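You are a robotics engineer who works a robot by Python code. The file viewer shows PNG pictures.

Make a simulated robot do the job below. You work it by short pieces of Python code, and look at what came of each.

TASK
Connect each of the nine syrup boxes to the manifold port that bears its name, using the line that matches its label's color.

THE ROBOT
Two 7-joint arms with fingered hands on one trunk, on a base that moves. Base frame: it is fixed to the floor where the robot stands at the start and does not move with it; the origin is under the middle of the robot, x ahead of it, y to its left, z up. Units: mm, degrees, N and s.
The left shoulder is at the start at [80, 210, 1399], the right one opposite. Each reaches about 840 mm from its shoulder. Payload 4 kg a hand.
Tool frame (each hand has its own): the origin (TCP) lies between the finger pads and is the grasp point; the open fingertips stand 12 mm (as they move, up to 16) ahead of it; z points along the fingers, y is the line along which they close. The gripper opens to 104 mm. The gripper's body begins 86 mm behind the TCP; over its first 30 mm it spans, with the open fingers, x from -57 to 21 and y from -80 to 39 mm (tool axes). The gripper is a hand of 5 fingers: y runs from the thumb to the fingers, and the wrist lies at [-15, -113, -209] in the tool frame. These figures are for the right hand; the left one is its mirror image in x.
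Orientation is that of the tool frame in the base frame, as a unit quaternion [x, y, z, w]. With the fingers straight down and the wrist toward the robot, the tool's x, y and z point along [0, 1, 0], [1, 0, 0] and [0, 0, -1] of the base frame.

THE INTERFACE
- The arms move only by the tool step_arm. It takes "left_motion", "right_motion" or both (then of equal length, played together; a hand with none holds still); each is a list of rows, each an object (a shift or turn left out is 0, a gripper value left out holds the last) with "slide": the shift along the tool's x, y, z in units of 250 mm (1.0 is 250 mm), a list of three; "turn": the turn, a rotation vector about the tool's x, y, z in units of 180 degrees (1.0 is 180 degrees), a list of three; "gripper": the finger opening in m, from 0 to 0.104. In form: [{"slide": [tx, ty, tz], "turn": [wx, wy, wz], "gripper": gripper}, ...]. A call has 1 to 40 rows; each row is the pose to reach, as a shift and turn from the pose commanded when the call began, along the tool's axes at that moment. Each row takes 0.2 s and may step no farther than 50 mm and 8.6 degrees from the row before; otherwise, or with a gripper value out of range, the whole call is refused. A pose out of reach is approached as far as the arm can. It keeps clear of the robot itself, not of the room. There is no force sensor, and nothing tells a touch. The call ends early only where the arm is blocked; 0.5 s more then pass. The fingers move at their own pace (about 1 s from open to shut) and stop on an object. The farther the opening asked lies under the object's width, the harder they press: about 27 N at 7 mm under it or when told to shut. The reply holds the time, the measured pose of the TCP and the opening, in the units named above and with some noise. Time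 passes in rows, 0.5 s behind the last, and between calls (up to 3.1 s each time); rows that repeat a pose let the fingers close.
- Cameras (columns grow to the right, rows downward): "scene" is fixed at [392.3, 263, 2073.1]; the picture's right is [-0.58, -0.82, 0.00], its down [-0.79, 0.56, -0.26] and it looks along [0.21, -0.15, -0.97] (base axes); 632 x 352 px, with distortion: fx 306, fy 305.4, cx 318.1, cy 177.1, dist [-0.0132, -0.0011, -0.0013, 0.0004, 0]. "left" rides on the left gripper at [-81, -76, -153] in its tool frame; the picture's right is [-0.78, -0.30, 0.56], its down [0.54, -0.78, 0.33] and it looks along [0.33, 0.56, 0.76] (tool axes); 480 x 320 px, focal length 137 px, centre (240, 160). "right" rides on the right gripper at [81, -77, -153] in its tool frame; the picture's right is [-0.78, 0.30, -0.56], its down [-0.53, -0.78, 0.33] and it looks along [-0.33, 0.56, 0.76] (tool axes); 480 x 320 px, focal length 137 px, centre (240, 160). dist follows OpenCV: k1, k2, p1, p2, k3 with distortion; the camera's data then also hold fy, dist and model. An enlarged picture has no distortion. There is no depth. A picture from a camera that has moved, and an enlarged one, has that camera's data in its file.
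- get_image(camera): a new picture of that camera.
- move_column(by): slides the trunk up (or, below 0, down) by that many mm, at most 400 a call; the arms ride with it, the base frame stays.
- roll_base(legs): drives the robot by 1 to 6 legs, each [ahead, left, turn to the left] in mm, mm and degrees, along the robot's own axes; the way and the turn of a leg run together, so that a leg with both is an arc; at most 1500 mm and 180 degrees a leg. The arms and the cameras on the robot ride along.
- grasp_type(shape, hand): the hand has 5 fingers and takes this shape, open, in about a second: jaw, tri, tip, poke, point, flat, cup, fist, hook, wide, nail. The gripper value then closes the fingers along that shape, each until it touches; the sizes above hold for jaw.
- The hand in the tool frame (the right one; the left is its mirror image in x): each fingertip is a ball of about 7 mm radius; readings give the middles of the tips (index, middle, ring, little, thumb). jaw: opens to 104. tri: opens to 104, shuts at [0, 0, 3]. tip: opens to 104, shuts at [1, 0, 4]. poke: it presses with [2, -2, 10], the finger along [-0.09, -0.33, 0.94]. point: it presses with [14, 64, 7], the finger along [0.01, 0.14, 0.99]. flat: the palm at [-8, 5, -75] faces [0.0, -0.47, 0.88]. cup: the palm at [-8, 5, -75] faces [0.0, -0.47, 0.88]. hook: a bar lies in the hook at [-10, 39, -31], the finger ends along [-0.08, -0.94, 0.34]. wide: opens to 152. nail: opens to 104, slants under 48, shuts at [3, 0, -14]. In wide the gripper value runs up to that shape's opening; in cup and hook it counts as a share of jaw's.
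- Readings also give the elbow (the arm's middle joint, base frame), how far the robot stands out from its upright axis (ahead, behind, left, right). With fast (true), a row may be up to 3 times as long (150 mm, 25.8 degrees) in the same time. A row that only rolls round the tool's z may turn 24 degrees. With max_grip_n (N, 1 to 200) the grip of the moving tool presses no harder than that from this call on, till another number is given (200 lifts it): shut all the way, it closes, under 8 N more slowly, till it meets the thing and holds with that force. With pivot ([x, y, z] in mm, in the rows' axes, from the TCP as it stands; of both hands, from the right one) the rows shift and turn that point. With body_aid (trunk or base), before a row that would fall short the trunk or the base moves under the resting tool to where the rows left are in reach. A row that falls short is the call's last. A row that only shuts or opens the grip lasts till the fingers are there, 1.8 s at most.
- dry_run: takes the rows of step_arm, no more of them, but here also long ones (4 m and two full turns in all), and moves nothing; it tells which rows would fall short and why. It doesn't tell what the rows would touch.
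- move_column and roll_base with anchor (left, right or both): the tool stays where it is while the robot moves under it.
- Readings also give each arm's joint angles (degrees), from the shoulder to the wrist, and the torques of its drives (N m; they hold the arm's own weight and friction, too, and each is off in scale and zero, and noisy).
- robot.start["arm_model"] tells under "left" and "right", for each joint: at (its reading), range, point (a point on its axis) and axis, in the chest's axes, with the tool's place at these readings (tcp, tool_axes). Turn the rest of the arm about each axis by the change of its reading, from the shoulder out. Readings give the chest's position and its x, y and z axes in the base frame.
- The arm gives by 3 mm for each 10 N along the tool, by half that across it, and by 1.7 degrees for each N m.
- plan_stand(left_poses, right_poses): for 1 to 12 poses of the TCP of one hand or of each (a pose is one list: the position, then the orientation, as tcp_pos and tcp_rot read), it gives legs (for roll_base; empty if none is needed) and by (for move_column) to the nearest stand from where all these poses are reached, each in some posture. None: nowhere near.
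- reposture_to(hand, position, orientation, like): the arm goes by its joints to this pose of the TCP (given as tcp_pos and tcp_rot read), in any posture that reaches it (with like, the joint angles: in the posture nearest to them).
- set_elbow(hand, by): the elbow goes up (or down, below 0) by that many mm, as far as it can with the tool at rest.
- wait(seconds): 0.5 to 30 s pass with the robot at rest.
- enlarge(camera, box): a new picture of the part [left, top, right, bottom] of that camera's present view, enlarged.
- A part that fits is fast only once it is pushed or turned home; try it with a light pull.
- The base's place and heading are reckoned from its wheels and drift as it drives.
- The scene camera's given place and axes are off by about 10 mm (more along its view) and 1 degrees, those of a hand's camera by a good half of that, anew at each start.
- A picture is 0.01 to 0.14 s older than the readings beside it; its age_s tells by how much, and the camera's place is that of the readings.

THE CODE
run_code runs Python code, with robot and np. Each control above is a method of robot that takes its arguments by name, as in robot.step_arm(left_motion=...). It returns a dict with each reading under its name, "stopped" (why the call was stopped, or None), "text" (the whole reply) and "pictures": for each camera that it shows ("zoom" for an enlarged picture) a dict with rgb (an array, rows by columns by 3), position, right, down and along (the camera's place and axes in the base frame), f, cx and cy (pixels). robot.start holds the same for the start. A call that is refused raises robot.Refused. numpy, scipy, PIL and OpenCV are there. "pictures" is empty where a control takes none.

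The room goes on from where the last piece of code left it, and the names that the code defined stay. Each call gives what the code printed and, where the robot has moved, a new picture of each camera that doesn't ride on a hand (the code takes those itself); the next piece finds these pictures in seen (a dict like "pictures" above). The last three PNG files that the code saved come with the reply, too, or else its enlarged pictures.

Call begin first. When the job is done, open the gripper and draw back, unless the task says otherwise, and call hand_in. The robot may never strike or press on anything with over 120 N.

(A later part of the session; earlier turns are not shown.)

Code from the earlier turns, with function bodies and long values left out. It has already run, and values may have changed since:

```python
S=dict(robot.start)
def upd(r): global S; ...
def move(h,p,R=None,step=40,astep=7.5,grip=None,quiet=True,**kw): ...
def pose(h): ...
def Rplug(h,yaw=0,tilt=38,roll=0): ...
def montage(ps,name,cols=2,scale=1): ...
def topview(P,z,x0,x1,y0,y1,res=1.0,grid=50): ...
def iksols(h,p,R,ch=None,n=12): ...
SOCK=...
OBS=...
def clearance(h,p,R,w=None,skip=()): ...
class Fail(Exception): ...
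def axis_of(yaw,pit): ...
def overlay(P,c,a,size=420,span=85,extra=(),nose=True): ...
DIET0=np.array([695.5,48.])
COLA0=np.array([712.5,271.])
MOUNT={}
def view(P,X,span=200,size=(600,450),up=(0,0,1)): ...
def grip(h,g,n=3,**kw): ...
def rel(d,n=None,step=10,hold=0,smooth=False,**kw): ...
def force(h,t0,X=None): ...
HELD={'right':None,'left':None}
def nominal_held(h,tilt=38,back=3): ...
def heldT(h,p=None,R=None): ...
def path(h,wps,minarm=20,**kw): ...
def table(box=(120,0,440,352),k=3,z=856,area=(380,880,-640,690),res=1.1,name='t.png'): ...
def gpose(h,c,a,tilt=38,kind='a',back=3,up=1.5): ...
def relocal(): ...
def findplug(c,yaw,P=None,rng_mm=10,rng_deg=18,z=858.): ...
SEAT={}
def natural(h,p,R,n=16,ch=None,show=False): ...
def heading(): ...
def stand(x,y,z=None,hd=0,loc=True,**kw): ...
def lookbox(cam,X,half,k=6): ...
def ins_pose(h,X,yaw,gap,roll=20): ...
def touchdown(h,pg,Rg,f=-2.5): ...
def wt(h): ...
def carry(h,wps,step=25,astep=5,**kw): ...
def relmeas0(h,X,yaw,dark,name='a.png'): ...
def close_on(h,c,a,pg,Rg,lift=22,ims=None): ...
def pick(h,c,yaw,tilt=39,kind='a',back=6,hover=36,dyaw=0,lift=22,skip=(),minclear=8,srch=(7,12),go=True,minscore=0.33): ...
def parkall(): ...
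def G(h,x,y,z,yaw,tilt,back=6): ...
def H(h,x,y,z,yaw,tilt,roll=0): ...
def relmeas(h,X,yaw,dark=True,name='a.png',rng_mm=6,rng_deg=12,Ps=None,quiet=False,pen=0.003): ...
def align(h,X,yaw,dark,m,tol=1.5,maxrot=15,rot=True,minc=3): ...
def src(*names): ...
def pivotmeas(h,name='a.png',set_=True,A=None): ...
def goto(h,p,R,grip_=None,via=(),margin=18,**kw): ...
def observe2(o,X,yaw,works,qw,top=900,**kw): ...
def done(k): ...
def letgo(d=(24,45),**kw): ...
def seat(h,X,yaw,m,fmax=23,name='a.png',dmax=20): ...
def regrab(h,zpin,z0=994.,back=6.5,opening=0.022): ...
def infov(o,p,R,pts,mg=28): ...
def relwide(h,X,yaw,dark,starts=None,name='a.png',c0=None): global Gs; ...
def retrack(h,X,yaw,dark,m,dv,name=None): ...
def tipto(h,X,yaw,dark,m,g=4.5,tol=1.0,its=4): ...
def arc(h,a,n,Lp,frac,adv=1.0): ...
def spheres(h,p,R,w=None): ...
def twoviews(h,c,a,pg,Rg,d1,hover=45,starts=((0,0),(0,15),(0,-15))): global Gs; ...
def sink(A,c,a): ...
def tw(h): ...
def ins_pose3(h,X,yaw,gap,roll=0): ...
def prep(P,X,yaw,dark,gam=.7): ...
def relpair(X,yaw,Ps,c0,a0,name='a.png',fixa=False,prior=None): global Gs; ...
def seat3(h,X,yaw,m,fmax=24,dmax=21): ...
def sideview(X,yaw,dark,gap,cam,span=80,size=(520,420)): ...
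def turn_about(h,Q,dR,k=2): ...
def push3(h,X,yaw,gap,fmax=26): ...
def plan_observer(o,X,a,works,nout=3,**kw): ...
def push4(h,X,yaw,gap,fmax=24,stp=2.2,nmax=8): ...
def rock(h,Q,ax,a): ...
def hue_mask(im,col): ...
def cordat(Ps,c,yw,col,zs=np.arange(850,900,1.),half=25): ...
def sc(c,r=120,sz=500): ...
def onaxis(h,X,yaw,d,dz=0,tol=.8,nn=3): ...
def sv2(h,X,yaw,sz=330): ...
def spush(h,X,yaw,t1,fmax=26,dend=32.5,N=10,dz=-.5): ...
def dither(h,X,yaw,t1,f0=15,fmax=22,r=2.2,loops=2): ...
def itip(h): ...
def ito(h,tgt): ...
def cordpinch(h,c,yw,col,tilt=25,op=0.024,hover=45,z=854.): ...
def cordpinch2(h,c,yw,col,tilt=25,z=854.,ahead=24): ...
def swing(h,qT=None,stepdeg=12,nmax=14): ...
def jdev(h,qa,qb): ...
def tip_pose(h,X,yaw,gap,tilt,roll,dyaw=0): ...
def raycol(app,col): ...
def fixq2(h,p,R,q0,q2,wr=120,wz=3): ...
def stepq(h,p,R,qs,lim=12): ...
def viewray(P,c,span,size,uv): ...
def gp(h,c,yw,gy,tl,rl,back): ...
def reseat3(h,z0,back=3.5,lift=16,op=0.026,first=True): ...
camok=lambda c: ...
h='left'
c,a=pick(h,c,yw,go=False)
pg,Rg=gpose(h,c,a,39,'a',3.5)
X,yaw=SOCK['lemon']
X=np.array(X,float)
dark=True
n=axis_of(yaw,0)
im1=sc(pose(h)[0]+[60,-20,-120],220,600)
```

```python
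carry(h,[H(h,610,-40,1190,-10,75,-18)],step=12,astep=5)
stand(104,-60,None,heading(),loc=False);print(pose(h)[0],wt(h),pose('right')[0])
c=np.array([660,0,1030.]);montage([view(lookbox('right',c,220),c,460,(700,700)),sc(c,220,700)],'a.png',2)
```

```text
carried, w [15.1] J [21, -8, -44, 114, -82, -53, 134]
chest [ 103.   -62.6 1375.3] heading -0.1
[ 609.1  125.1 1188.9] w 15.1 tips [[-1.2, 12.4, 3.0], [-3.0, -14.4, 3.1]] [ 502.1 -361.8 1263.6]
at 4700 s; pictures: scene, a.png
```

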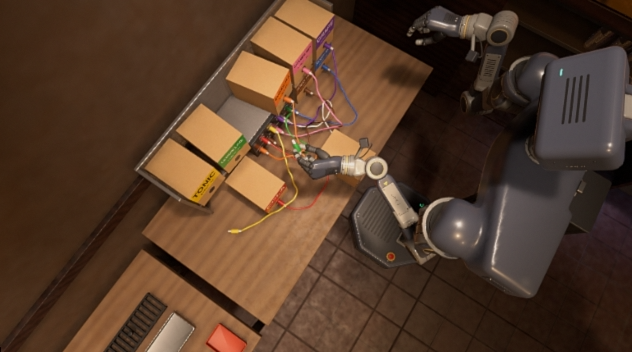

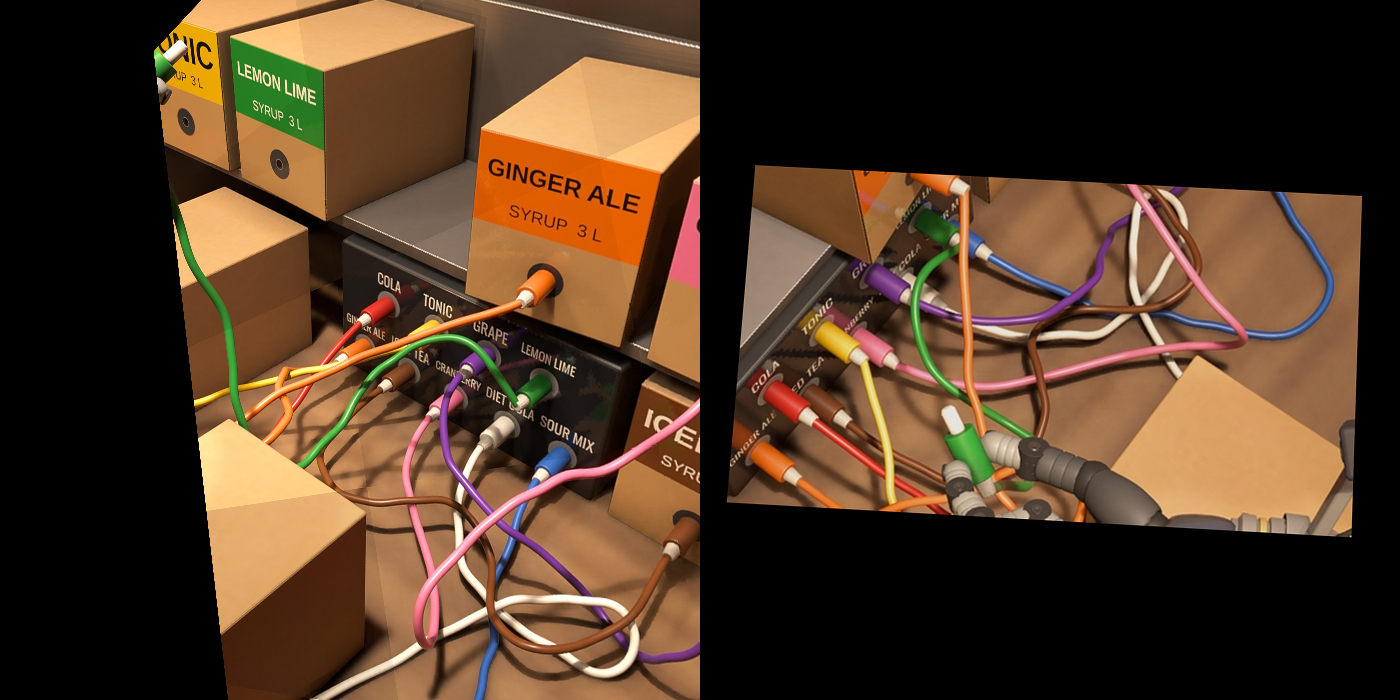

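```python
carry(h,[H(h,660,200,1160,-5,72,-20)],step=12,astep=5)
stand(190,-60,None,heading(),loc=False,anchor='left');print(S['left_joint angles'],wt(h));relocal()
w1=ins_pose(h,X,yaw,14,-25);w2=ins_pose(h,X,yaw,-14,-25);qw=natural(h,*w2)
goto('right',[680,-330,1230],pose('right')[1])
camok=lambda c:(X-c)@n>0.35*np.linalg.norm(X-c) and c[1]<120
observe2('right',X,yaw,[w1,w2,pose(h),H(h,710,232,1080,-3,50,-25)],qw,top=1030,minang=30,camok=camok,n=10000)
montage([view(lookbox('right',X-n*20,60),X-n*20,140,(500,500))],'a.png',1);print(wt(h))
```

```text
carried, w [16.7] J [26, 1, -38, 104, -74, -49, 132]
chest [ 188.2  -59.8 1374.5] heading -0.0
[24.5, -21.2, -31.6, 117.8, -87.4, -40.2, 137.0] w 16.8 tips [[-1.2, 12.4, 3.0], [-1.8, -14.1, 2.0]]
drift [0.67, -2.68, -0.17] n 289 med 0.47
observer poses 5 5
right at [ 690.9  -83.6 1143. ] err [-1.4 -1.4  1.7] ang 0.4 clear (np.float64(51.5), 'table', 20) J [27, -12, -43, 111, 47, -15, -90] elbow [ 192. -244. 1085.]
observer camera [ 504.  -82. 1111.]
w 18.0 tips [[-1.4, 10.9, 2.5], [-2.1, -15.1, 2.1]]
at 4709 s; pictures: scene, a.png
```

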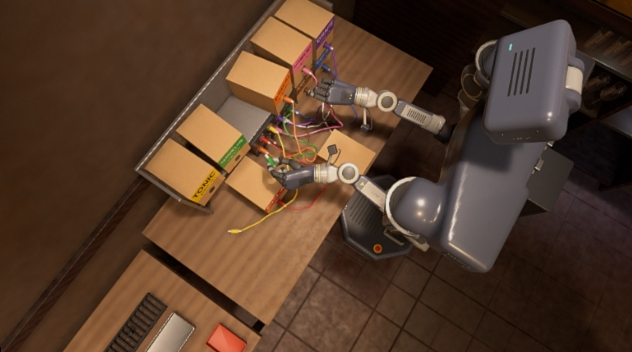

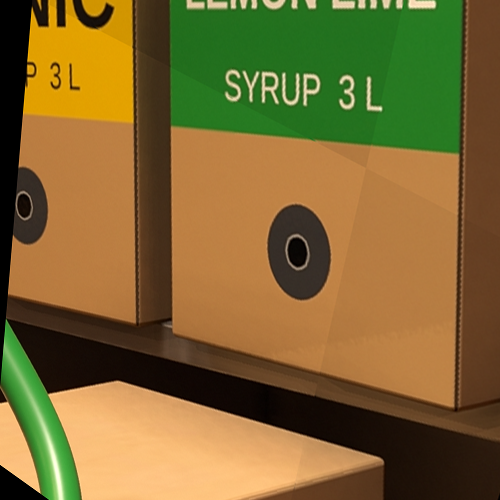

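```python
w1=ins_pose(h,X,yaw,20,-25)
carry(h,[H(h,710,232,1085,-3,55,-25),w1],step=12,astep=4)
m=relmeas0(h,X,yaw,dark)
```

```text
left at [ 709.7  227.1 1086.5] err [-0.3 -4.9  1.5] ang 0.2 clear (np.float64(82.9), 'lemon', 0) J [27, -4, -38, 100, -77, -59, 125] elbow [ 231.  148. 1075.]
carried, w [16.3, 16.6] J [20, 15, -40, 84, -60, -78, 116]
ok  gap 19.0 left 2.4 up 1.6 | yaw -0.8 pitch 4.7 | disc [0.55, 0.88] plug [0.52, 0.38] res 0.5 offpinch 3.0 ahead 5.4 w 16.6
at 4714 s; pictures: scene, a.png
```

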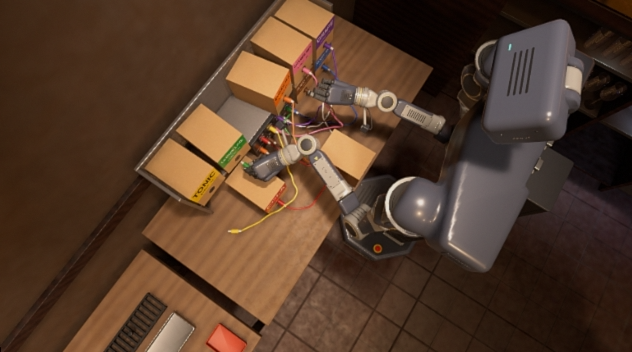

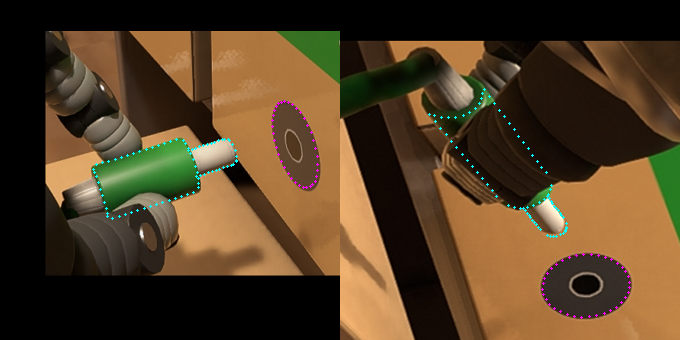

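```python
m=align(h,X,yaw,dark,m,maxrot=7,minc=3)
seat(h,X,yaw,m)
```

```text
ok  gap 6.4 left 2.9 up -0.7 | yaw -0.0 pitch -0.2 | disc [0.51, 0.78] plug [0.5, 0.4] res 0.2 offpinch 4.3 ahead 5.6 w 16.6
ok  gap 4.4 left -2.4 up -0.2 | yaw 0.2 pitch -0.3 | disc [0.51, 0.72] plug [0.47, 0.43] res 0.5 offpinch 0.7 ahead 4.1 w 16.6
ok  gap 5.4 left 1.8 up 0.8 | yaw -0.1 pitch 0.0 | disc [0.54, 0.78] plug [0.49, 0.42] res 0.2 offpinch 4.7 ahead 6.2 w 16.6
BAD gap 4.4 left 1.8 up -0.3 | yaw -1.0 pitch 0.9 | disc [0.48, 0.69] plug [0.45, 0.4] res 0.4 offpinch 5.2 ahead 4.5 w 16.6
Traceback (most recent call last):
  File "code473", line 1, in <module>
    m=align(h,X,yaw,dark,m,maxrot=7,minc=3)
  File "code130", line 46, in align
    if not m['ok']: raise Fail('bad measurement')
                    ^^^^^^^^^^^^^^^^^^^^^^^^^^^^^
Fail: bad measurement
at 4717 s; pictures: scene, a.png
```

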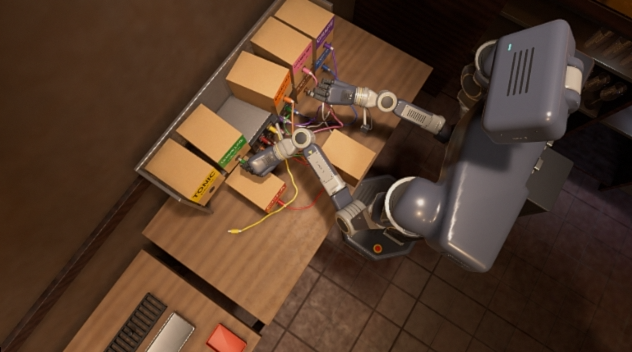

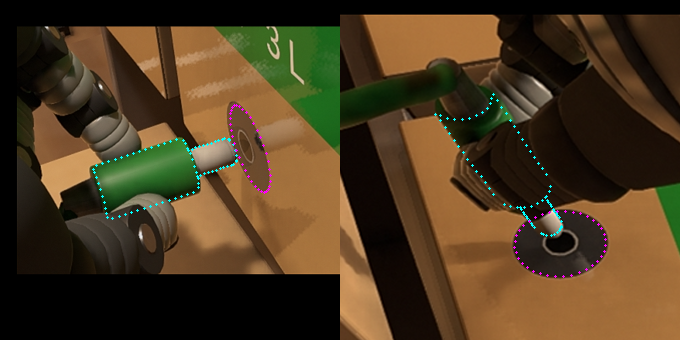

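```python
g_=m['gap'];off=m['tip']+n*g_;m['tip']=-n*g_+off*.4;m['ok']=True
seat(h,X,yaw,m)
```

```text
push (N, depth, Fz) [(12, -1.1, -2), (13, -0.1, 1)] F [12.7 -1.   1.3] w 14.7 tips [[-0.9, 11.3, 1.0], [-0.7, -13.9, 2.3]]
at 4720 s; pictures: scene, a.png
```

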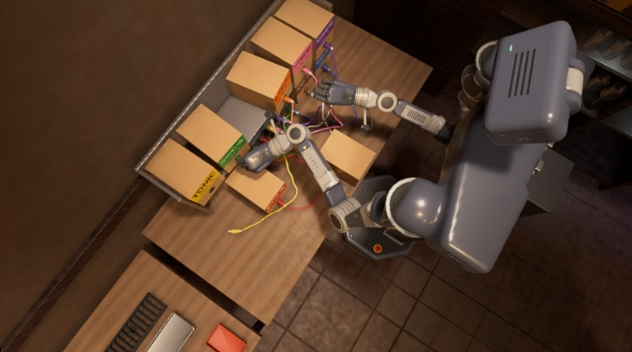

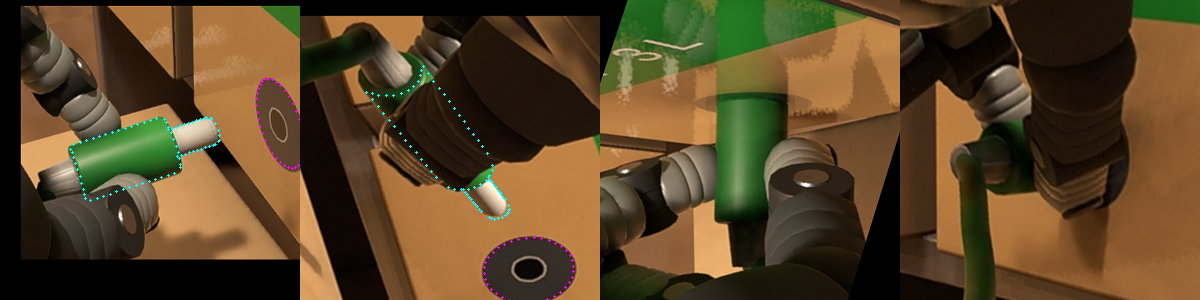

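```python
p0=pose(h)[0]
for i in range(2):
    rel({h:n*2},hold=1);F=force(h,SEAT['t0']);print(F.round(1),((pose(h)[0]-p0)@n).round(1))
    if F@n>16: break
letgo()
```

```text
[15.4 -0.6  1.9] 0.5
[18.1  0.4 -0.2] 1.7
pull [17.7, 2.2, -2.6, -6.5] moved -2.4
at 4729 s; pictures: scene, a.png
```

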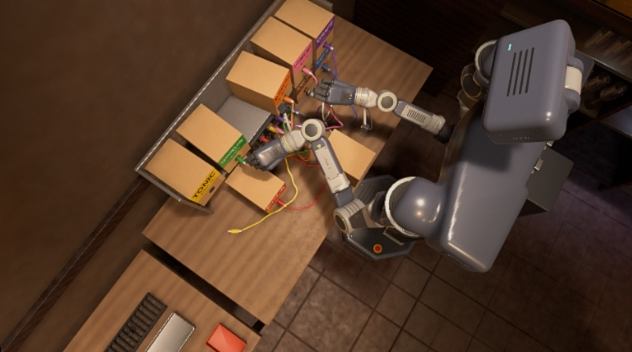

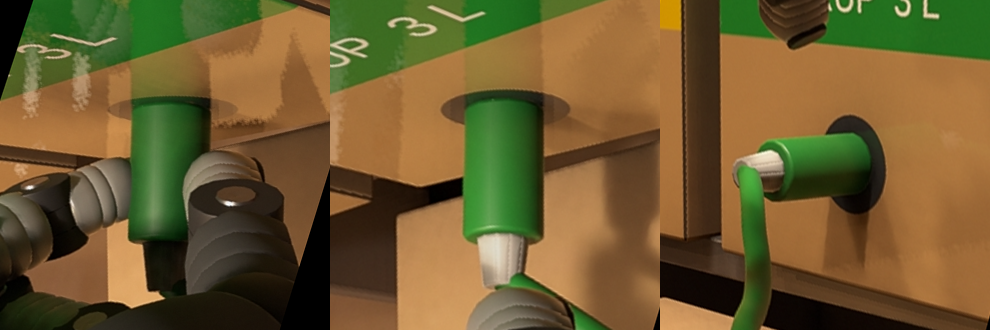

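```python
done('green-box');OBS['grnb']=([768,228,1030],[810,246,1050])
rel({h:[-40,0,50]},step=15);grip(h,0.0)
goto('right',[640,-330,1240],Rplug('right',50,45),via=[(pose('right')[0]+[-30,-60,70],pose('right')[1])])
goto('left',[600,620,1250],Rplug('left',-30,45),via=[(np.array([660,380,1200.]),Rplug('left',-15,45))])
P=table((160,40,480,340),3,area=(380,900,-250,690),res=.8)
```

```text
16 ['blue-box', 'blue-port', 'brown-port', 'pink-port', 'white-port', 'orange-port', 'purple-port', 'purple-box', 'brown-box', 'pink-box', 'red-port', 'red-box', 'yellow-port', 'green-port', 'orange-box', 'green-box']
right at [ 645.2 -330.2 1240.3] err [ 5.2 -0.2  0.3] ang 0.4 clear (np.float64(100.9), 'ginger', 0) J [61, 29, -34, 130, 37, -95, 57] elbow [ 320. -391. 1107.]
at 4740 s; pictures: scene, t.png
```

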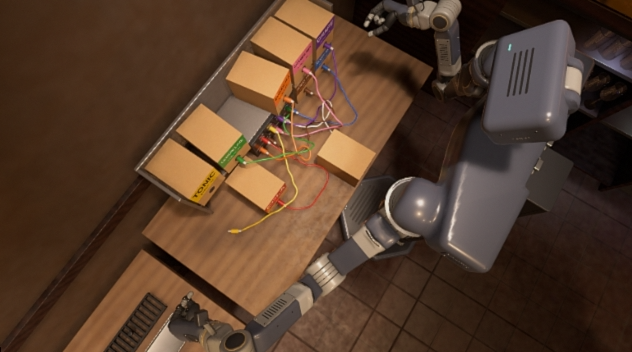

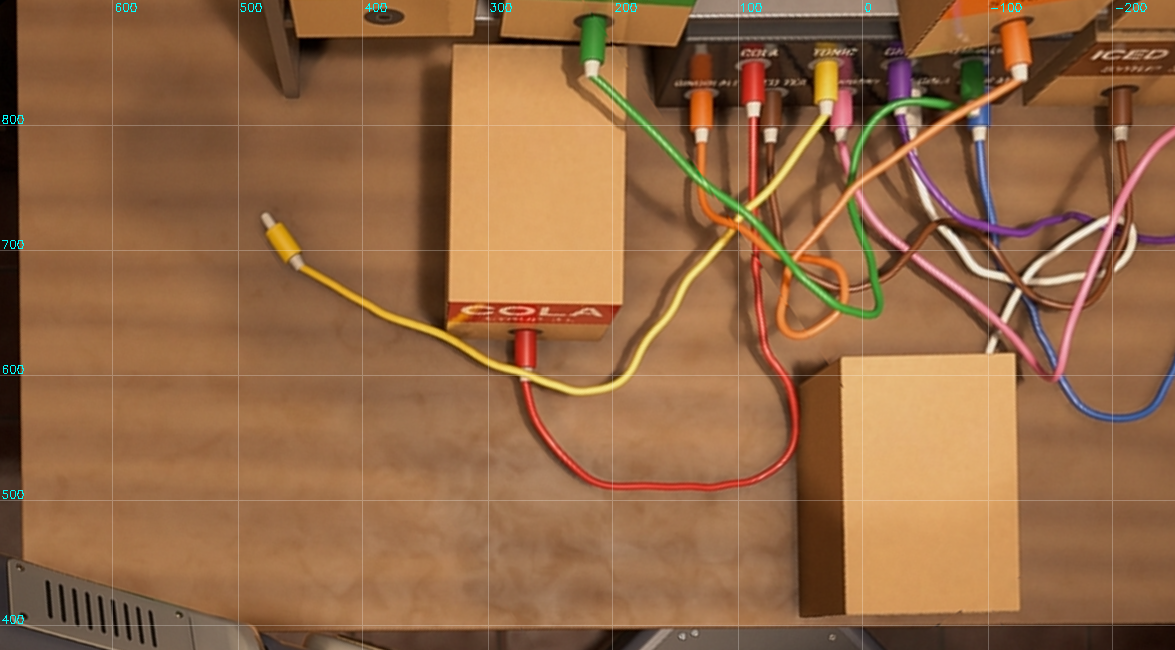

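```python
c,yw=findplug([707,466],35);h='right';pg,Rg=G(h,c[0],c[1],858,yw,39);HELD[h]=nominal_held(h,39,3.5)
X,yaw=SOCK['tonic'];X=np.array(X,float);dark=True;n=axis_of(yaw,0)
print(clearance(h,pg,Rg,28,('table',)),[(r,)+tuple(clearance(h,*ins_pose(h,X,yaw,-14,r),14,('tonic',))[:2]) for r in(0,15,30,45)])
for ch in[(160,430,1385,0),(130,480,1385,0),(160,430,1385,12),(140,460,1385,15),(110,520,1385,0)]:
    print(ch,round(np.hypot(414-ch[0],630-ch[1])));natural(h,pg,Rg,ch=ch,show=1);natural(h,*ins_pose(h,X,yaw,-14,25),ch=ch,show=1)
```

```text
found [705.5 463.2 858. ] yaw 35.0 score 0.57
(np.float64(48.3), 'cola', 15) [(0, np.float64(36.1), 'shelf'), (15, np.float64(33.3), 'shelf'), (30, np.float64(30.8), 'shelf'), (45, np.float64(28.8), 'shelf')]
(160, 430, 1385, 0) 323
    23 28 [-25.  22. -28.  50. -46. -57. 144.] [ 327.  251. 1100.]
    27 27 [ -7.  41. -32.  66. -11. -87. 145.] [ 422.  232. 1149.]
(130, 480, 1385, 0) 321
    34 34 [-15.  20. -30.  52. -45. -51. 138.] [ 296.  282. 1098.]
    33 33 [ -1.  43. -32.  64.  -9. -82. 139.] [ 399.  263. 1154.]
(160, 430, 1385, 12) 323
    31 31 [-18.  11. -19.  62. -51. -58. 141.] [ 318.  254. 1087.]
    27 27 [ -6.  30. -10.  79. -24. -88. 135.] [ 405.  277. 1115.]
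(140, 460, 1385, 15) 322
    35 35 [ -1.   8. -27.  65. -51. -53. 137.] [ 298.  275. 1086.]
    30 30 [ -4.  28.  -1.  81. -26. -85. 127.] [ 388.  318. 1112.]
(110, 520, 1385, 0) 323
    35 41 [-12.  19. -23.  53. -46. -44. 131.] [ 269.  318. 1096.]
    35 37 [ -1.  43. -22.  61. -12. -78. 131.] [ 378.  306. 1153.]
at 4740 s; pictures: 5327_zoom.png
```

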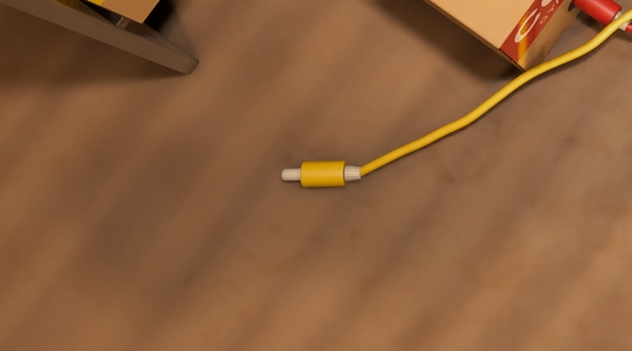

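```python
goto('left',[640,330,1270],Rplug('left',-30,45));stand(125,490,1385,0)
qn=natural(h,pg,Rg)
goto(h,pg+[-30,0,230],Rg,grip_=0.034,via=[(np.array([600,330,1220.]),Rplug(h,45,42))]);print(S['right_joint angles'])
c,a=pick(h,c,yw,go=False);print(S['right_joint angles'])
grip(h,0.028,2);pg,Rg=gpose(h,c,a,39,'a',3)
close_on(h,c+[0,0,1],a,pg,Rg,22)
```

```text
left at [ 639.7  330.9 1270.8] J [95, 61, -63, 125, 48, -79, 88] elbow [ 227.  406. 1221.]
drift [-2.15, -1.87, 0.43] n 97 med 0.21
chest [ 128.7  497.1 1384. ] heading -0.1
[12.2, 29.4, -60.1, 99.0, -20.5, -89.6, 114.4]
plug [702.7 461.5 860. ] yaw 35.8 score 0.56
[10.3, 21.8, -64.7, 66.2, -33.2, -60.4, 137.3]
touch F -4.5 err [ 0.3 -1.1 -1.4] w 13.9 w 10.7 tips [[0.8, 11.1, 2.8], [-0.5, -12.1, 1.4]]
at 4763 s; pictures: scene, a.png
```

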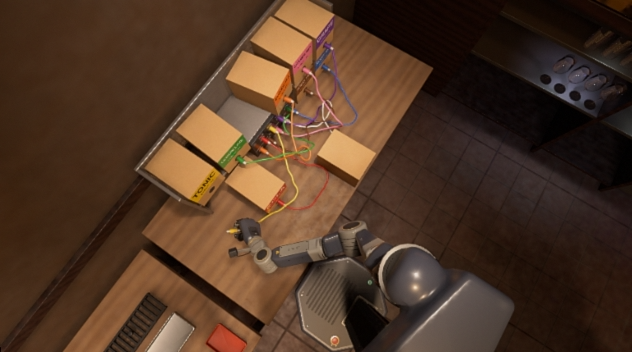

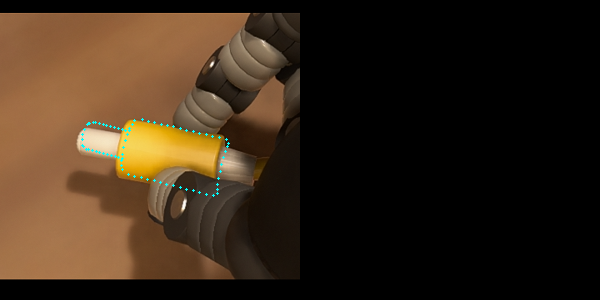

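```python
reseat3(h,860.,back=3,lift=20)
```

```text
found [701.1 458.5 860. ] yaw 49.1 score 0.58
touch F -5.7 err [ 0.3 -0.1 -0.9] w 16.9 w 12.4 tips [[0.9, 11.7, 4.3], [0.0, -12.6, 1.9]]
at 4782 s; pictures: scene, a.png
```

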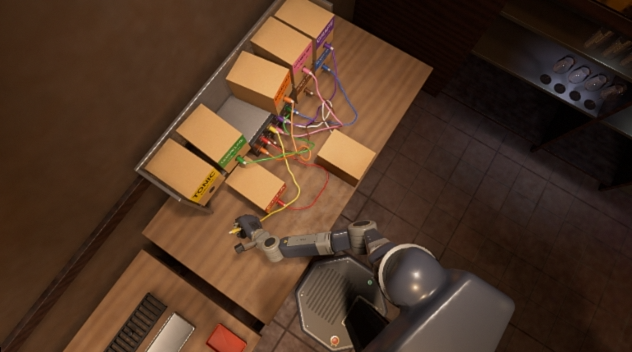

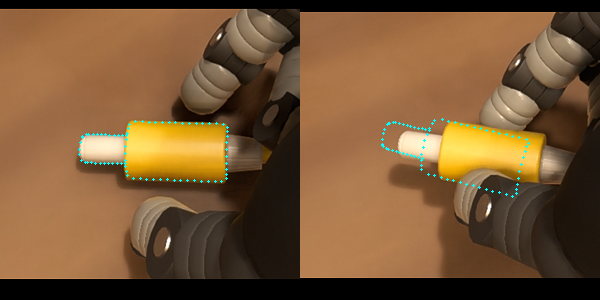

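```python
reseat3(h,860.,back=4.5,lift=20,op=0.028)
```

```text
found [694.9 453.1 860. ] yaw 57.1 score 0.52
touch F -6.1 err [1.  2.1 0.2] w 15.0 w 15.8 tips [[1.1, 11.8, 3.3], [0.1, -12.9, 2.3]]
at 4800 s; pictures: scene, a.png
```

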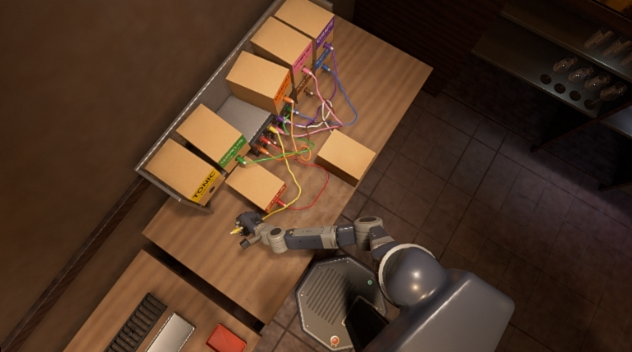

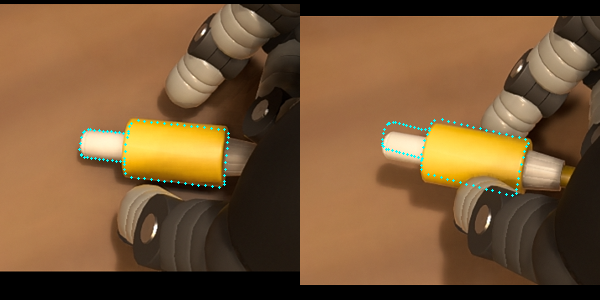

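```python
w1=ins_pose(h,X,yaw,14,25);w2=ins_pose(h,X,yaw,-14,25);qw=natural(h,*w2)
wps=[H(h,640,440,925,60,48,0),H(h,600,420,1040,68,62,0),H(h,610,395,1160,70,72,5),H(h,680,385,1170,55,72,12)]
camok=lambda c:(X-c)@n>0.35*np.linalg.norm(X-c) and c[1]>520
observe2('left',X,yaw,[w1,w2,pose(h)]+wps+[H(h,725,380,1090,20,52,22)],qw,top=950,minang=30,camok=camok,n=10000)
for w in wps: carry(h,[w],step=14,astep=5)
c=np.array([690,280,1030.]);montage([view(lookbox('left',c,200),c,420,(700,700)),sc(c,220,700)],'a.png',2)
```

```text
observer poses 40 23
left at [ 851.9  570.1 1022.4] err [ 1.  -4.6  1. ] ang 0.4 clear (np.float64(49.4), 'table', 19) J [17, 47, -65, 26, 6, 39, 56] elbow [ 405.  787. 1171.]
observer camera [ 675.  614. 1072.]
Traceback (most recent call last):
  File "code481", line 5, in <module>
    for w in wps: carry(h,[w],step=14,astep=5)
                  ~~~~~^^^^^^^^^^^^^^^^^^^^^^^
  File "code89", line 9, in carry
    path(h,[wp],step=step,astep=astep,quiet=True,**kw);ws.append(holding(h))
                                                                 ~~~~~~~^^^
  File "code89", line 4, in holding
    if w<minw: raise Fail('lost the plug, w %.1f'%w)
               ^^^^^^^^^^^^^^^^^^^^^^^^^^^^^^^^^^^^^
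Fail: lost the plug, w 0.1
at 4805 s; pictures: scene
```

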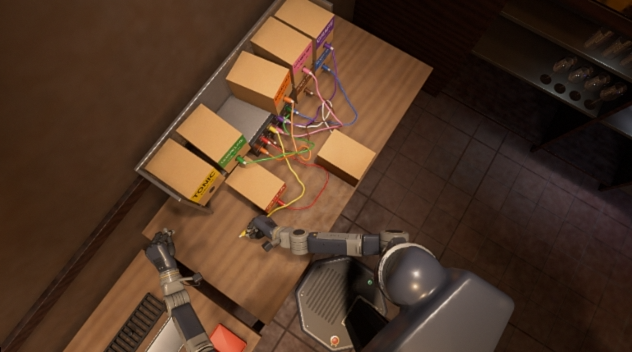

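```python
grip(h,0.034,3);rel({h:[-20,-10,70]},step=15)
c=np.array([665,455,858.]);A=lookbox(h,c,80);montage([topview(A,858,590,750,370,540,.35,20),view(lookbox('left',c,70),c,160,(460,460))],'a.png',2)
```

```text
at 4808 s; pictures: scene, a.png
```

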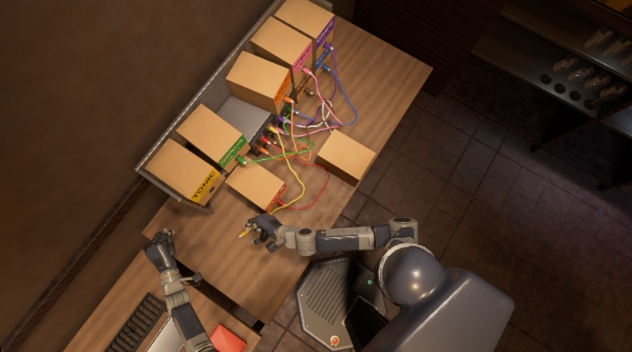

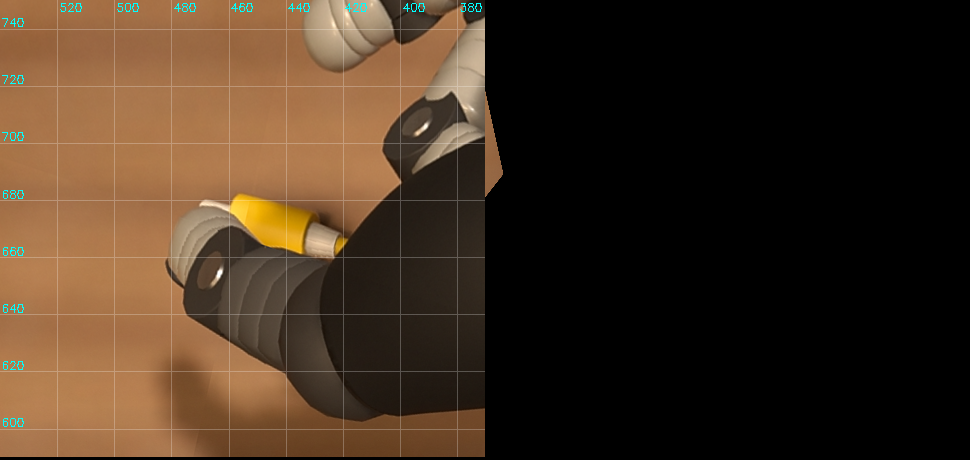

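```python
def close2(h,c,a,back=4,f=-5.5,lift=18):
    pg,Rg=gpose(h,c,a,39,'a',back);move(h,pg+[0,0,22],Rg,step=12,astep=5)
    F,e=touchdown(h,pg,Rg,f)
    grip(h,0.022,1);grip(h,0.0,4,max_grip_n=12);w1=S[h+'_gripper_width'];grip(h,0.0,4,max_grip_n=200);w2=S[h+'_gripper_width']
    HELD[h]=nominal_held(h,39,back);rel({h:[0,0,lift]},step=6,hold=1);w3=S[h+'_gripper_width'];upd(robot.wait(seconds=3))
    c1,a1=heldT(h);A=lookbox(h,c1+a1*8,40);montage([overlay(A,c1,a1,size=400)],'a.png',2)
    print('touch F %.1f'%F,'err',e,'w',w1,w2,w3,wt(h))
c,a=pick(h,[670,445],74,go=False);print(S['right_joint angles'])
grip(h,0.028,2);close2(h,c,a)
```

```text
Traceback (most recent call last):
  File "code483", line 8, in <module>
    c,a=pick(h,[670,445],74,go=False);print(S['right_joint angles'])
        ~~~~^^^^^^^^^^^^^^^^^^^^^^^^^
  File "code96", line 15, in pick
    if cl[0]<6: raise Fail('clearance %s'%(cl,))
                ^^^^^^^^^^^^^^^^^^^^^^^^^^^^^^^^
Fail: clearance (np.float64(-4.6), 'cola', 16)
at 4808 s; pictures: none, as the robot has not moved
```

```python
for gy in(60,55,50): print(gy,clearance(h,*gp(h,np.array([670,445,858.]),74,gy,39,0,3),28,('table',)))
pg,Rg=gp(h,np.array([670,445,858.]),74,54,39,0,3);cv=Rg.apply(MOUNT[h][0]);hv=cv/cv[2]*36
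path(h,[(pg+hv,Rg)],quiet=True,step=20,grip=0.032)
A=lookbox(h,np.array([672,452,858.]),40);c,yw=findplug([670,445],74,A,9,15,z=860.);c[2]=858
pg,Rg=gp(h,c,yw,yw-19,39,0,3);print(clearance(h,pg,Rg,28,('table',)));move(h,pg+[0,0,20],Rg,step=12);print(touchdown(h,pg,Rg))
grip(h,0.022,1);grip(h,0.0,4,max_grip_n=12);print(wt(h));rel({h:[0,0,4]},hold=1)
p,R=G(h,675,470,862,32,39);move(h,p,R,step=6,astep=4);print(wt(h));rel({h:[0,0,-3]},hold=1);grip(h,0.03,3,max_grip_n=200);rel({h:[0,0,35]},step=8)
c,a=pick(h,[676,468],36,go=False,srch=(12,21))
```

```text
60 (np.float64(11.8), 'cola', 16)
55 (np.float64(16.6), 'cola', 14)
50 (np.float64(19.5), 'cola', 14)
found [668.7 444.3 860. ] yaw 74.8 score 0.49
(np.float64(15.4), 'cola', 14)
(np.float64(-8.398691285920147), array([ 0. , -0.4, -0.8]))
w 16.7 tips [[0.4, 11.4, 2.1], [2.5, -13.8, 2.2]]
w 14.6 tips [[0.7, 13.1, 4.2], [-0.4, -13.3, 1.7]]
plug [665.  459.1 860. ] yaw 68.7 score 0.37
at 4827 s; pictures: scene, a.png
```

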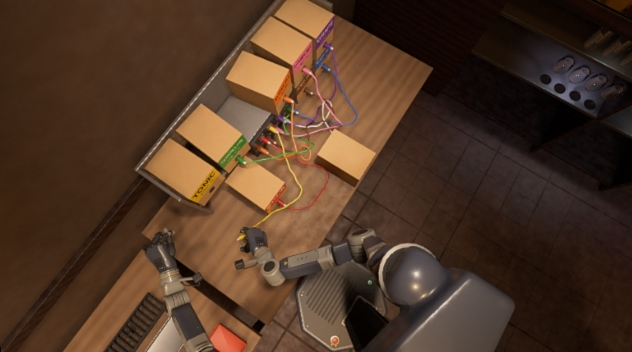

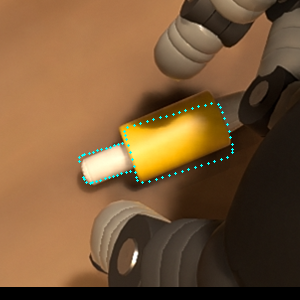

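```python
c,a=pick(h,[666,461],70,go=False,srch=(8,12));print(S['right_joint angles'])
grip(h,0.028,2);close2(h,c,a)
```

```text
plug [667.6 457.4 860. ] yaw 75.5 score 0.48
[58.4, 8.0, -81.4, 78.1, 5.6, -27.6, 56.8]
touch F -11.7 err [ 0.5 -0.8 -0.5] w 21.7 15.2 15.3 w 16.2 tips [[0.6, 11.8, 3.5], [2.3, -12.3, 2.1]]
at 4844 s; pictures: scene, a.png
```

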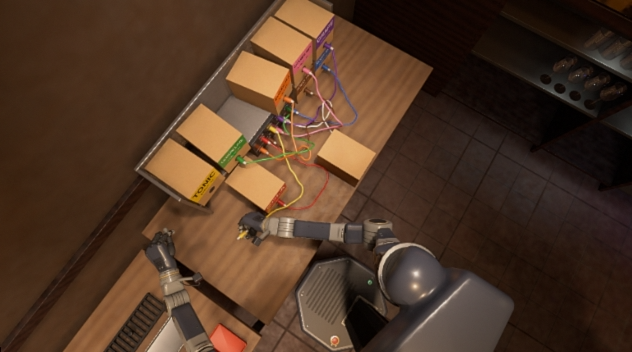

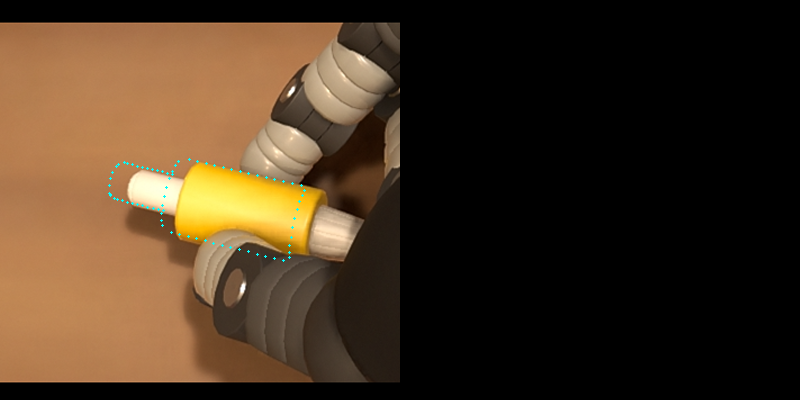

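```python
p,R=pose(h);sols=[q for m_,q in iksols(h,p,R,None,40) if q[5]<0 and -10<q[0]<20];print([q.round().tolist() for q in sols[:3]]);swing(h,sols[0])
carry(h,[H(h,645,448,895,72,44,0)],step=8);upd(robot.wait(seconds=2));print(wt(h));pivotmeas(h,set_=False)
```

```text
[[4.0, 8.0, -17.0, 68.0, 28.0, -27.0, 22.0], [11.0, 9.0, -24.0, 68.0, 28.0, -27.0, 24.0], [17.0, 9.0, -33.0, 68.0, 27.0, -26.0, 26.0]]
swing 4 dev 3.1 [7, 8, -19, 68, 27, -27, 23] [ 230.  278. 1083.] [-0.2 -0.7  0.3] w 16.1 tips [[0.6, 11.8, 3.5], [2.3, -12.3, 2.1]]
Traceback (most recent call last):
  File "code486", line 2, in <module>
    carry(h,[H(h,645,448,895,72,44,0)],step=8);upd(robot.wait(seconds=2));print(wt(h));pivotmeas(h,set_=False)
    ~~~~~^^^^^^^^^^^^^^^^^^^^^^^^^^^^^^^^^^^^^
  File "code89", line 9, in carry
    path(h,[wp],step=step,astep=astep,quiet=True,**kw);ws.append(holding(h))
    ~~~~^^^^^^^^^^^^^^^^^^^^^^^^^^^^^^^^^^^^^^^^^^^^^^
  File "code44", line 13, in path
    return _path(h,wps,**kw)
  File "code20", line 32, in path
    if cl[0]<minclear: raise Fail('clearance %s'%(cl,))
                       ^^^^^^^^^^^^^^^^^^^^^^^^^^^^^^^^
Fail: clearance (np.float64(6.5), 'cola', 16)
at 4849 s; pictures: scene
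```

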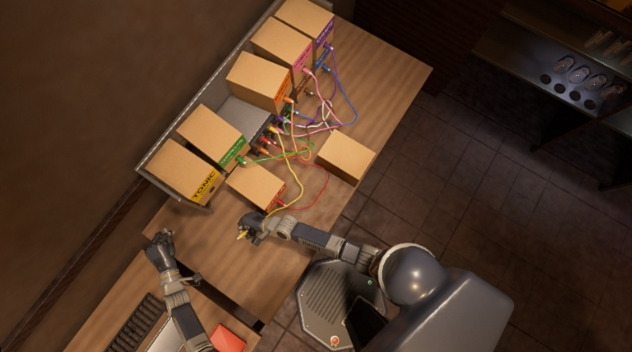

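```python
for w in [H(h,645,462,915,66,41,0),H(h,610,445,990,64,52,0),H(h,600,415,1080,66,66,0),H(h,610,395,1160,70,72,5)]: carry(h,[w],step=10,astep=4)
c=np.array([660,280,1030.]);montage([view(lookbox('left',c,200),c,420,(700,700)),sc(c,220,700)],'a.png',2);print(wt(h))
```

```text
carried, w [16.1] J [1, 1, -18, 82, 0, -29, 56]
carried, w [16.1] J [3, -10, -13, 100, 16, -31, 44]
carried, w [16.1] J [2, -13, -1, 110, 46, -38, 25]
carried, w [16.1] J [6, -3, 5, 116, 51, -58, 35]
w 16.1 tips [[0.6, 11.8, 3.5], [1.1, -13.3, 1.8]]
at 4859 s; pictures: scene, a.png
```

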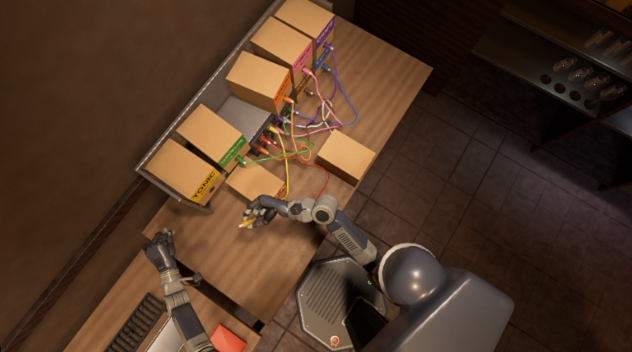

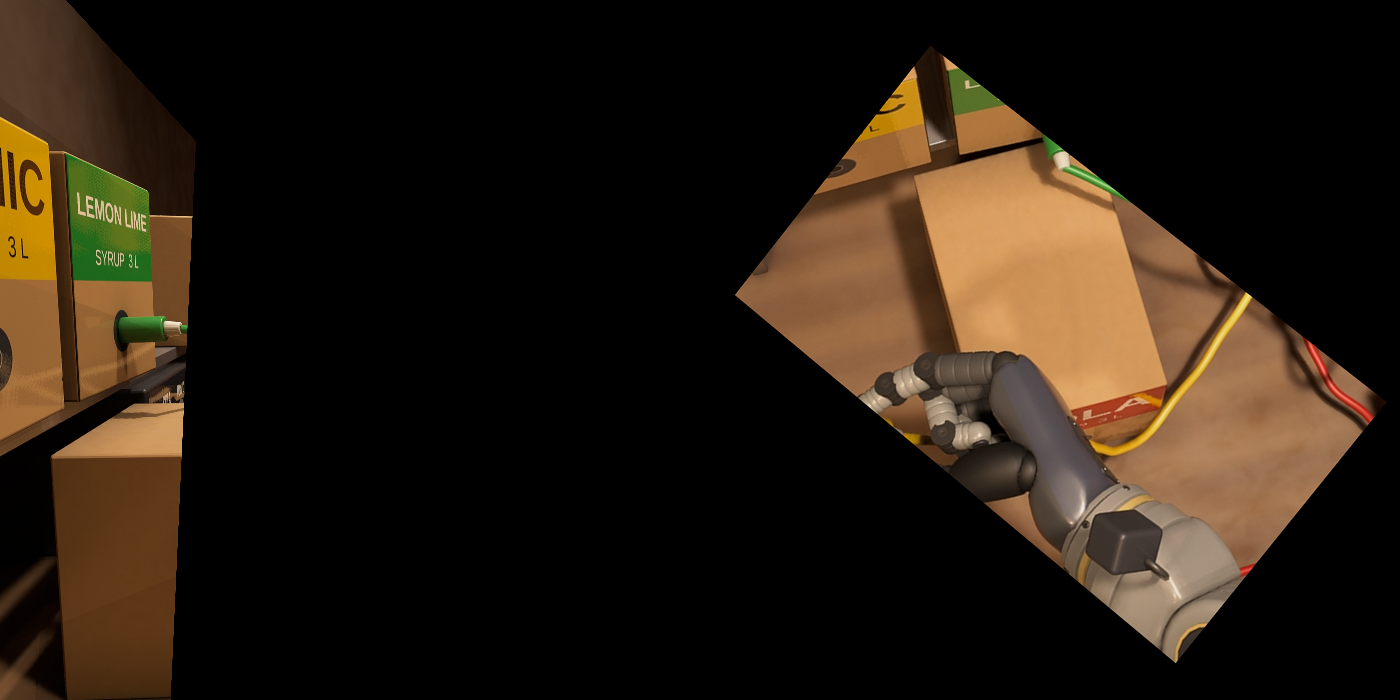

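```python
w1=ins_pose(h,X,yaw,20,25)
for w in [H(h,640,400,1205,66,75,8),H(h,700,390,1180,50,70,15),H(h,725,382,1095,22,54,22),w1]: carry(h,[w],step=11,astep=4)
m=relmeas0(h,X,yaw,dark)
```

```text
carried, w [16.1] J [4, 6, 3, 117, 42, -61, 51]
carried, w [15.8] J [-2, 13, 0, 110, 15, -59, 76]
carried, w [15.9] J [-13, 18, -2, 98, -18, -71, 111]
carried, w [17.1] J [-17, 32, 0, 76, -25, -83, 126]
ok  gap 23.8 left -0.6 up 3.3 | yaw 0.4 pitch 5.1 | disc [0.91, 0.88] plug [0.44, 0.42] res 0.1 offpinch 1.3 ahead 0.4 w 17.1
at 4869 s; pictures: scene, a.png
```

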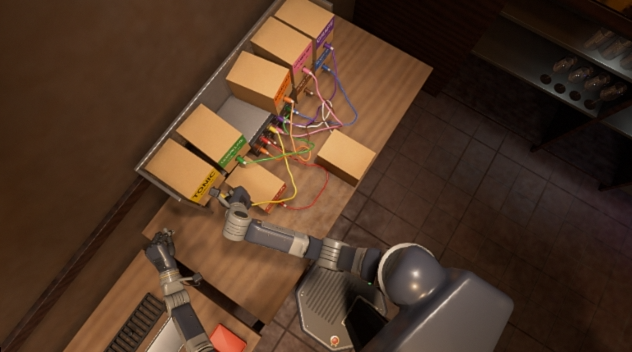

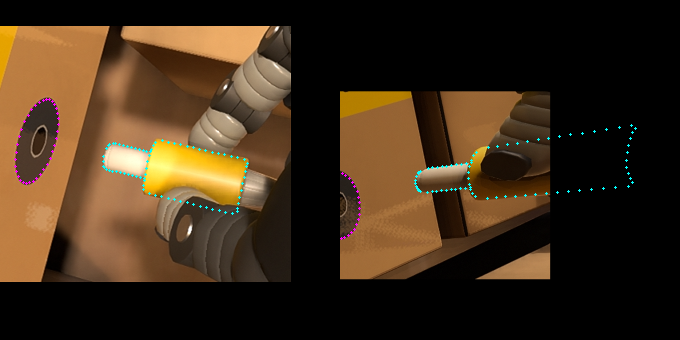

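```python
w1=ins_pose(h,X,yaw,10,25);print(clearance(h,*ins_pose(h,X,yaw,-14,25),14));path(h,[w1],step=8,astep=3,minclear=3)
m=relmeas(h,X,yaw,dark);ok=False
try: m=align(h,X,yaw,dark,m,maxrot=6,minc=1);ok=True
except Fail as e: print('align',e)
if ok: seat(h,X,yaw,m)
```

```text
(np.float64(7.1), 'tonic', 1)
right at [ 770.4  377.9 1041.4] err [-0.3 -0.5 -1.1] ang 0.3 clear (np.float64(31.0), 'tonic', 1) J [-17, 38, 0, 68, -23, -86, 124] elbow [ 373.  336. 1135.]
ok  gap 9.6 left 0.8 up 0.0 | yaw 0.2 pitch 0.3 | disc [0.77, 0.84] plug [0.35, 0.45] res 0.2 offpinch 1.2 ahead -0.2 w 17.1
ok  gap 6.2 left -0.0 up -0.6 | yaw 0.8 pitch 0.5 | disc [0.88, 0.81] plug [0.37, 0.46] res 0.1 offpinch 2.9 ahead 1.3 w 17.1
push (N, depth, Fz) [(2, 4.5, 2), (1, 7.8, 0), (1, 8.9, 0), (5, 9.5, -1), (9, 12.0, -2), (13, 13.2, -2), (10, 16.5, -1), (16, 17.0, -2)] F [16.1 -0.6 -1.6] w 15.1 tips [[1.1, 12.0, 3.1], [-0.3, -11.6, 1.8]]
at 4877 s; pictures: scene, a.png
```

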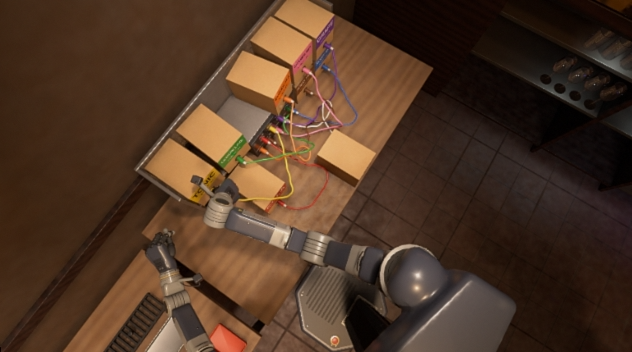

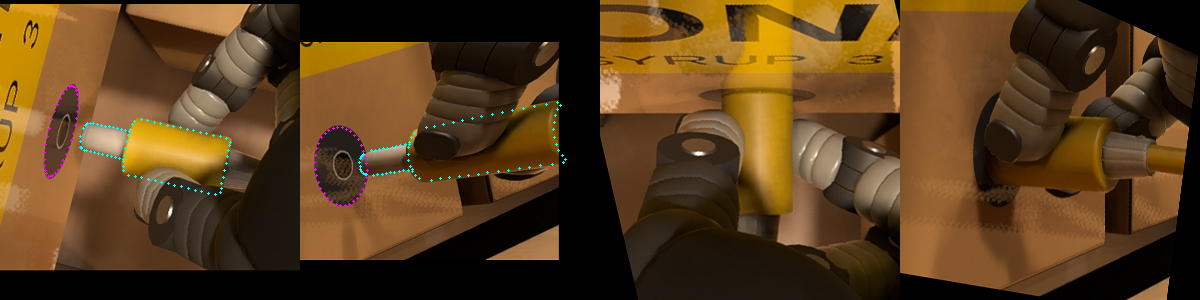

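```python
letgo();done('yellow-box')
```

```text
pull [16.1, 1.5, -2.3, -5.5] moved -3.6
17 ['blue-box', 'blue-port', 'brown-port', 'pink-port', 'white-port', 'orange-port', 'purple-port', 'purple-box', 'brown-box', 'pink-box', 'red-port', 'red-box', 'yellow-port', 'green-port', 'orange-box', 'green-box', 'yellow-box']
at 4884 s; pictures: scene, a.png
```

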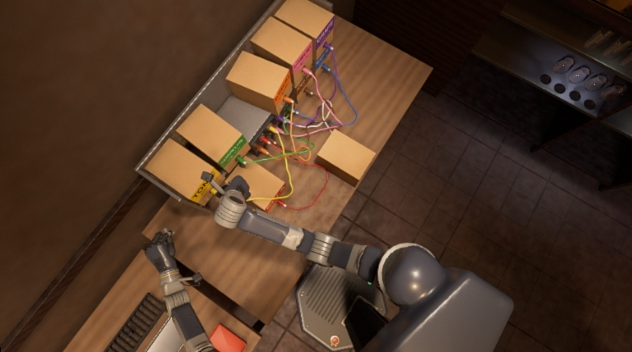

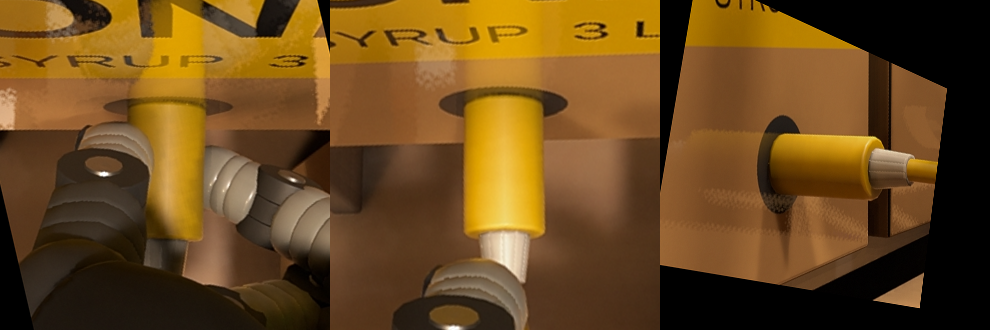

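```python
OBS['yelb']=([771,370,1030],[812,388,1050])
rel({h:[-40,0,60]},step=15);grip(h,0.0)
goto('right',[620,150,1250],Rplug('right',40,45),via=[(np.array([670,330,1220.]),Rplug('right',20,45))])
parkall();stand(120,-10,1365,0)
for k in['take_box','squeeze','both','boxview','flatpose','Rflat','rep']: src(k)
print(DIET0,COLA0);P=table((160,20,480,320),3)
```

```text
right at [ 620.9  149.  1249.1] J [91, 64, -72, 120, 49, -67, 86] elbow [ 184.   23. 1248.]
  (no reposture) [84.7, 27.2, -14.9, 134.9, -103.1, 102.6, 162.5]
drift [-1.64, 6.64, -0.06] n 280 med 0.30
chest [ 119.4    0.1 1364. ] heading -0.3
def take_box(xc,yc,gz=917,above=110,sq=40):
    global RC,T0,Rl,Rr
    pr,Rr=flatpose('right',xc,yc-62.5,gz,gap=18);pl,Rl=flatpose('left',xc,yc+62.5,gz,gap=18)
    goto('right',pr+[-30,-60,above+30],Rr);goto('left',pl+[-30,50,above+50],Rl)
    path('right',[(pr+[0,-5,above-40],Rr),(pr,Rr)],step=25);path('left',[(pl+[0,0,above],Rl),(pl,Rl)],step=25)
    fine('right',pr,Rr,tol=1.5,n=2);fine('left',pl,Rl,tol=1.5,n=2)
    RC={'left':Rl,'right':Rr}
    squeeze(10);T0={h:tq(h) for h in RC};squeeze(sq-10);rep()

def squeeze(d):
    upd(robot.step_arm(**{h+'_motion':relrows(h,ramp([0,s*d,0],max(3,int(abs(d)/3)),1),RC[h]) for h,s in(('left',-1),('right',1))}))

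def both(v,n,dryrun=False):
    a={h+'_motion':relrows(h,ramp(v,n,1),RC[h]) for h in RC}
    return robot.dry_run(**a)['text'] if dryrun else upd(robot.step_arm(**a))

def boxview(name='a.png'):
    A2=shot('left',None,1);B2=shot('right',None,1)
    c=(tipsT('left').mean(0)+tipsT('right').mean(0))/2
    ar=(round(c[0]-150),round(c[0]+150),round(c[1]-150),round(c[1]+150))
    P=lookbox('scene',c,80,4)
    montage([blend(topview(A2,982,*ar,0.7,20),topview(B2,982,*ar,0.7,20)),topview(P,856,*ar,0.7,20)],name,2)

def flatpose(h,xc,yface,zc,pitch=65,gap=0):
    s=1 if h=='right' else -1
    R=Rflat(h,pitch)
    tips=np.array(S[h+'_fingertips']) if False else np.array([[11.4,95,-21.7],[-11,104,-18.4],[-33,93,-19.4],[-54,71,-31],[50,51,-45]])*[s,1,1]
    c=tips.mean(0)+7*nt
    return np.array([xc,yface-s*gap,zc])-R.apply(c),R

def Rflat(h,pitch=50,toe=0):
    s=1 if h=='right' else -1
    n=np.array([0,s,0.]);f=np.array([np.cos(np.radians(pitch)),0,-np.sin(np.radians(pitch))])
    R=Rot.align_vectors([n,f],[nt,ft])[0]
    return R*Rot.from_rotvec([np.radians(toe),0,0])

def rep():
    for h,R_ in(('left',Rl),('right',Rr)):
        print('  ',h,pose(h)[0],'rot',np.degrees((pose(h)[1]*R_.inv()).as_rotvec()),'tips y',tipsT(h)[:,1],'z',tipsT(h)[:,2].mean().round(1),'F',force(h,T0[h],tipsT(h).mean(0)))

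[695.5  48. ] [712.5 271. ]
at 4918 s; pictures: scene, t.png
```

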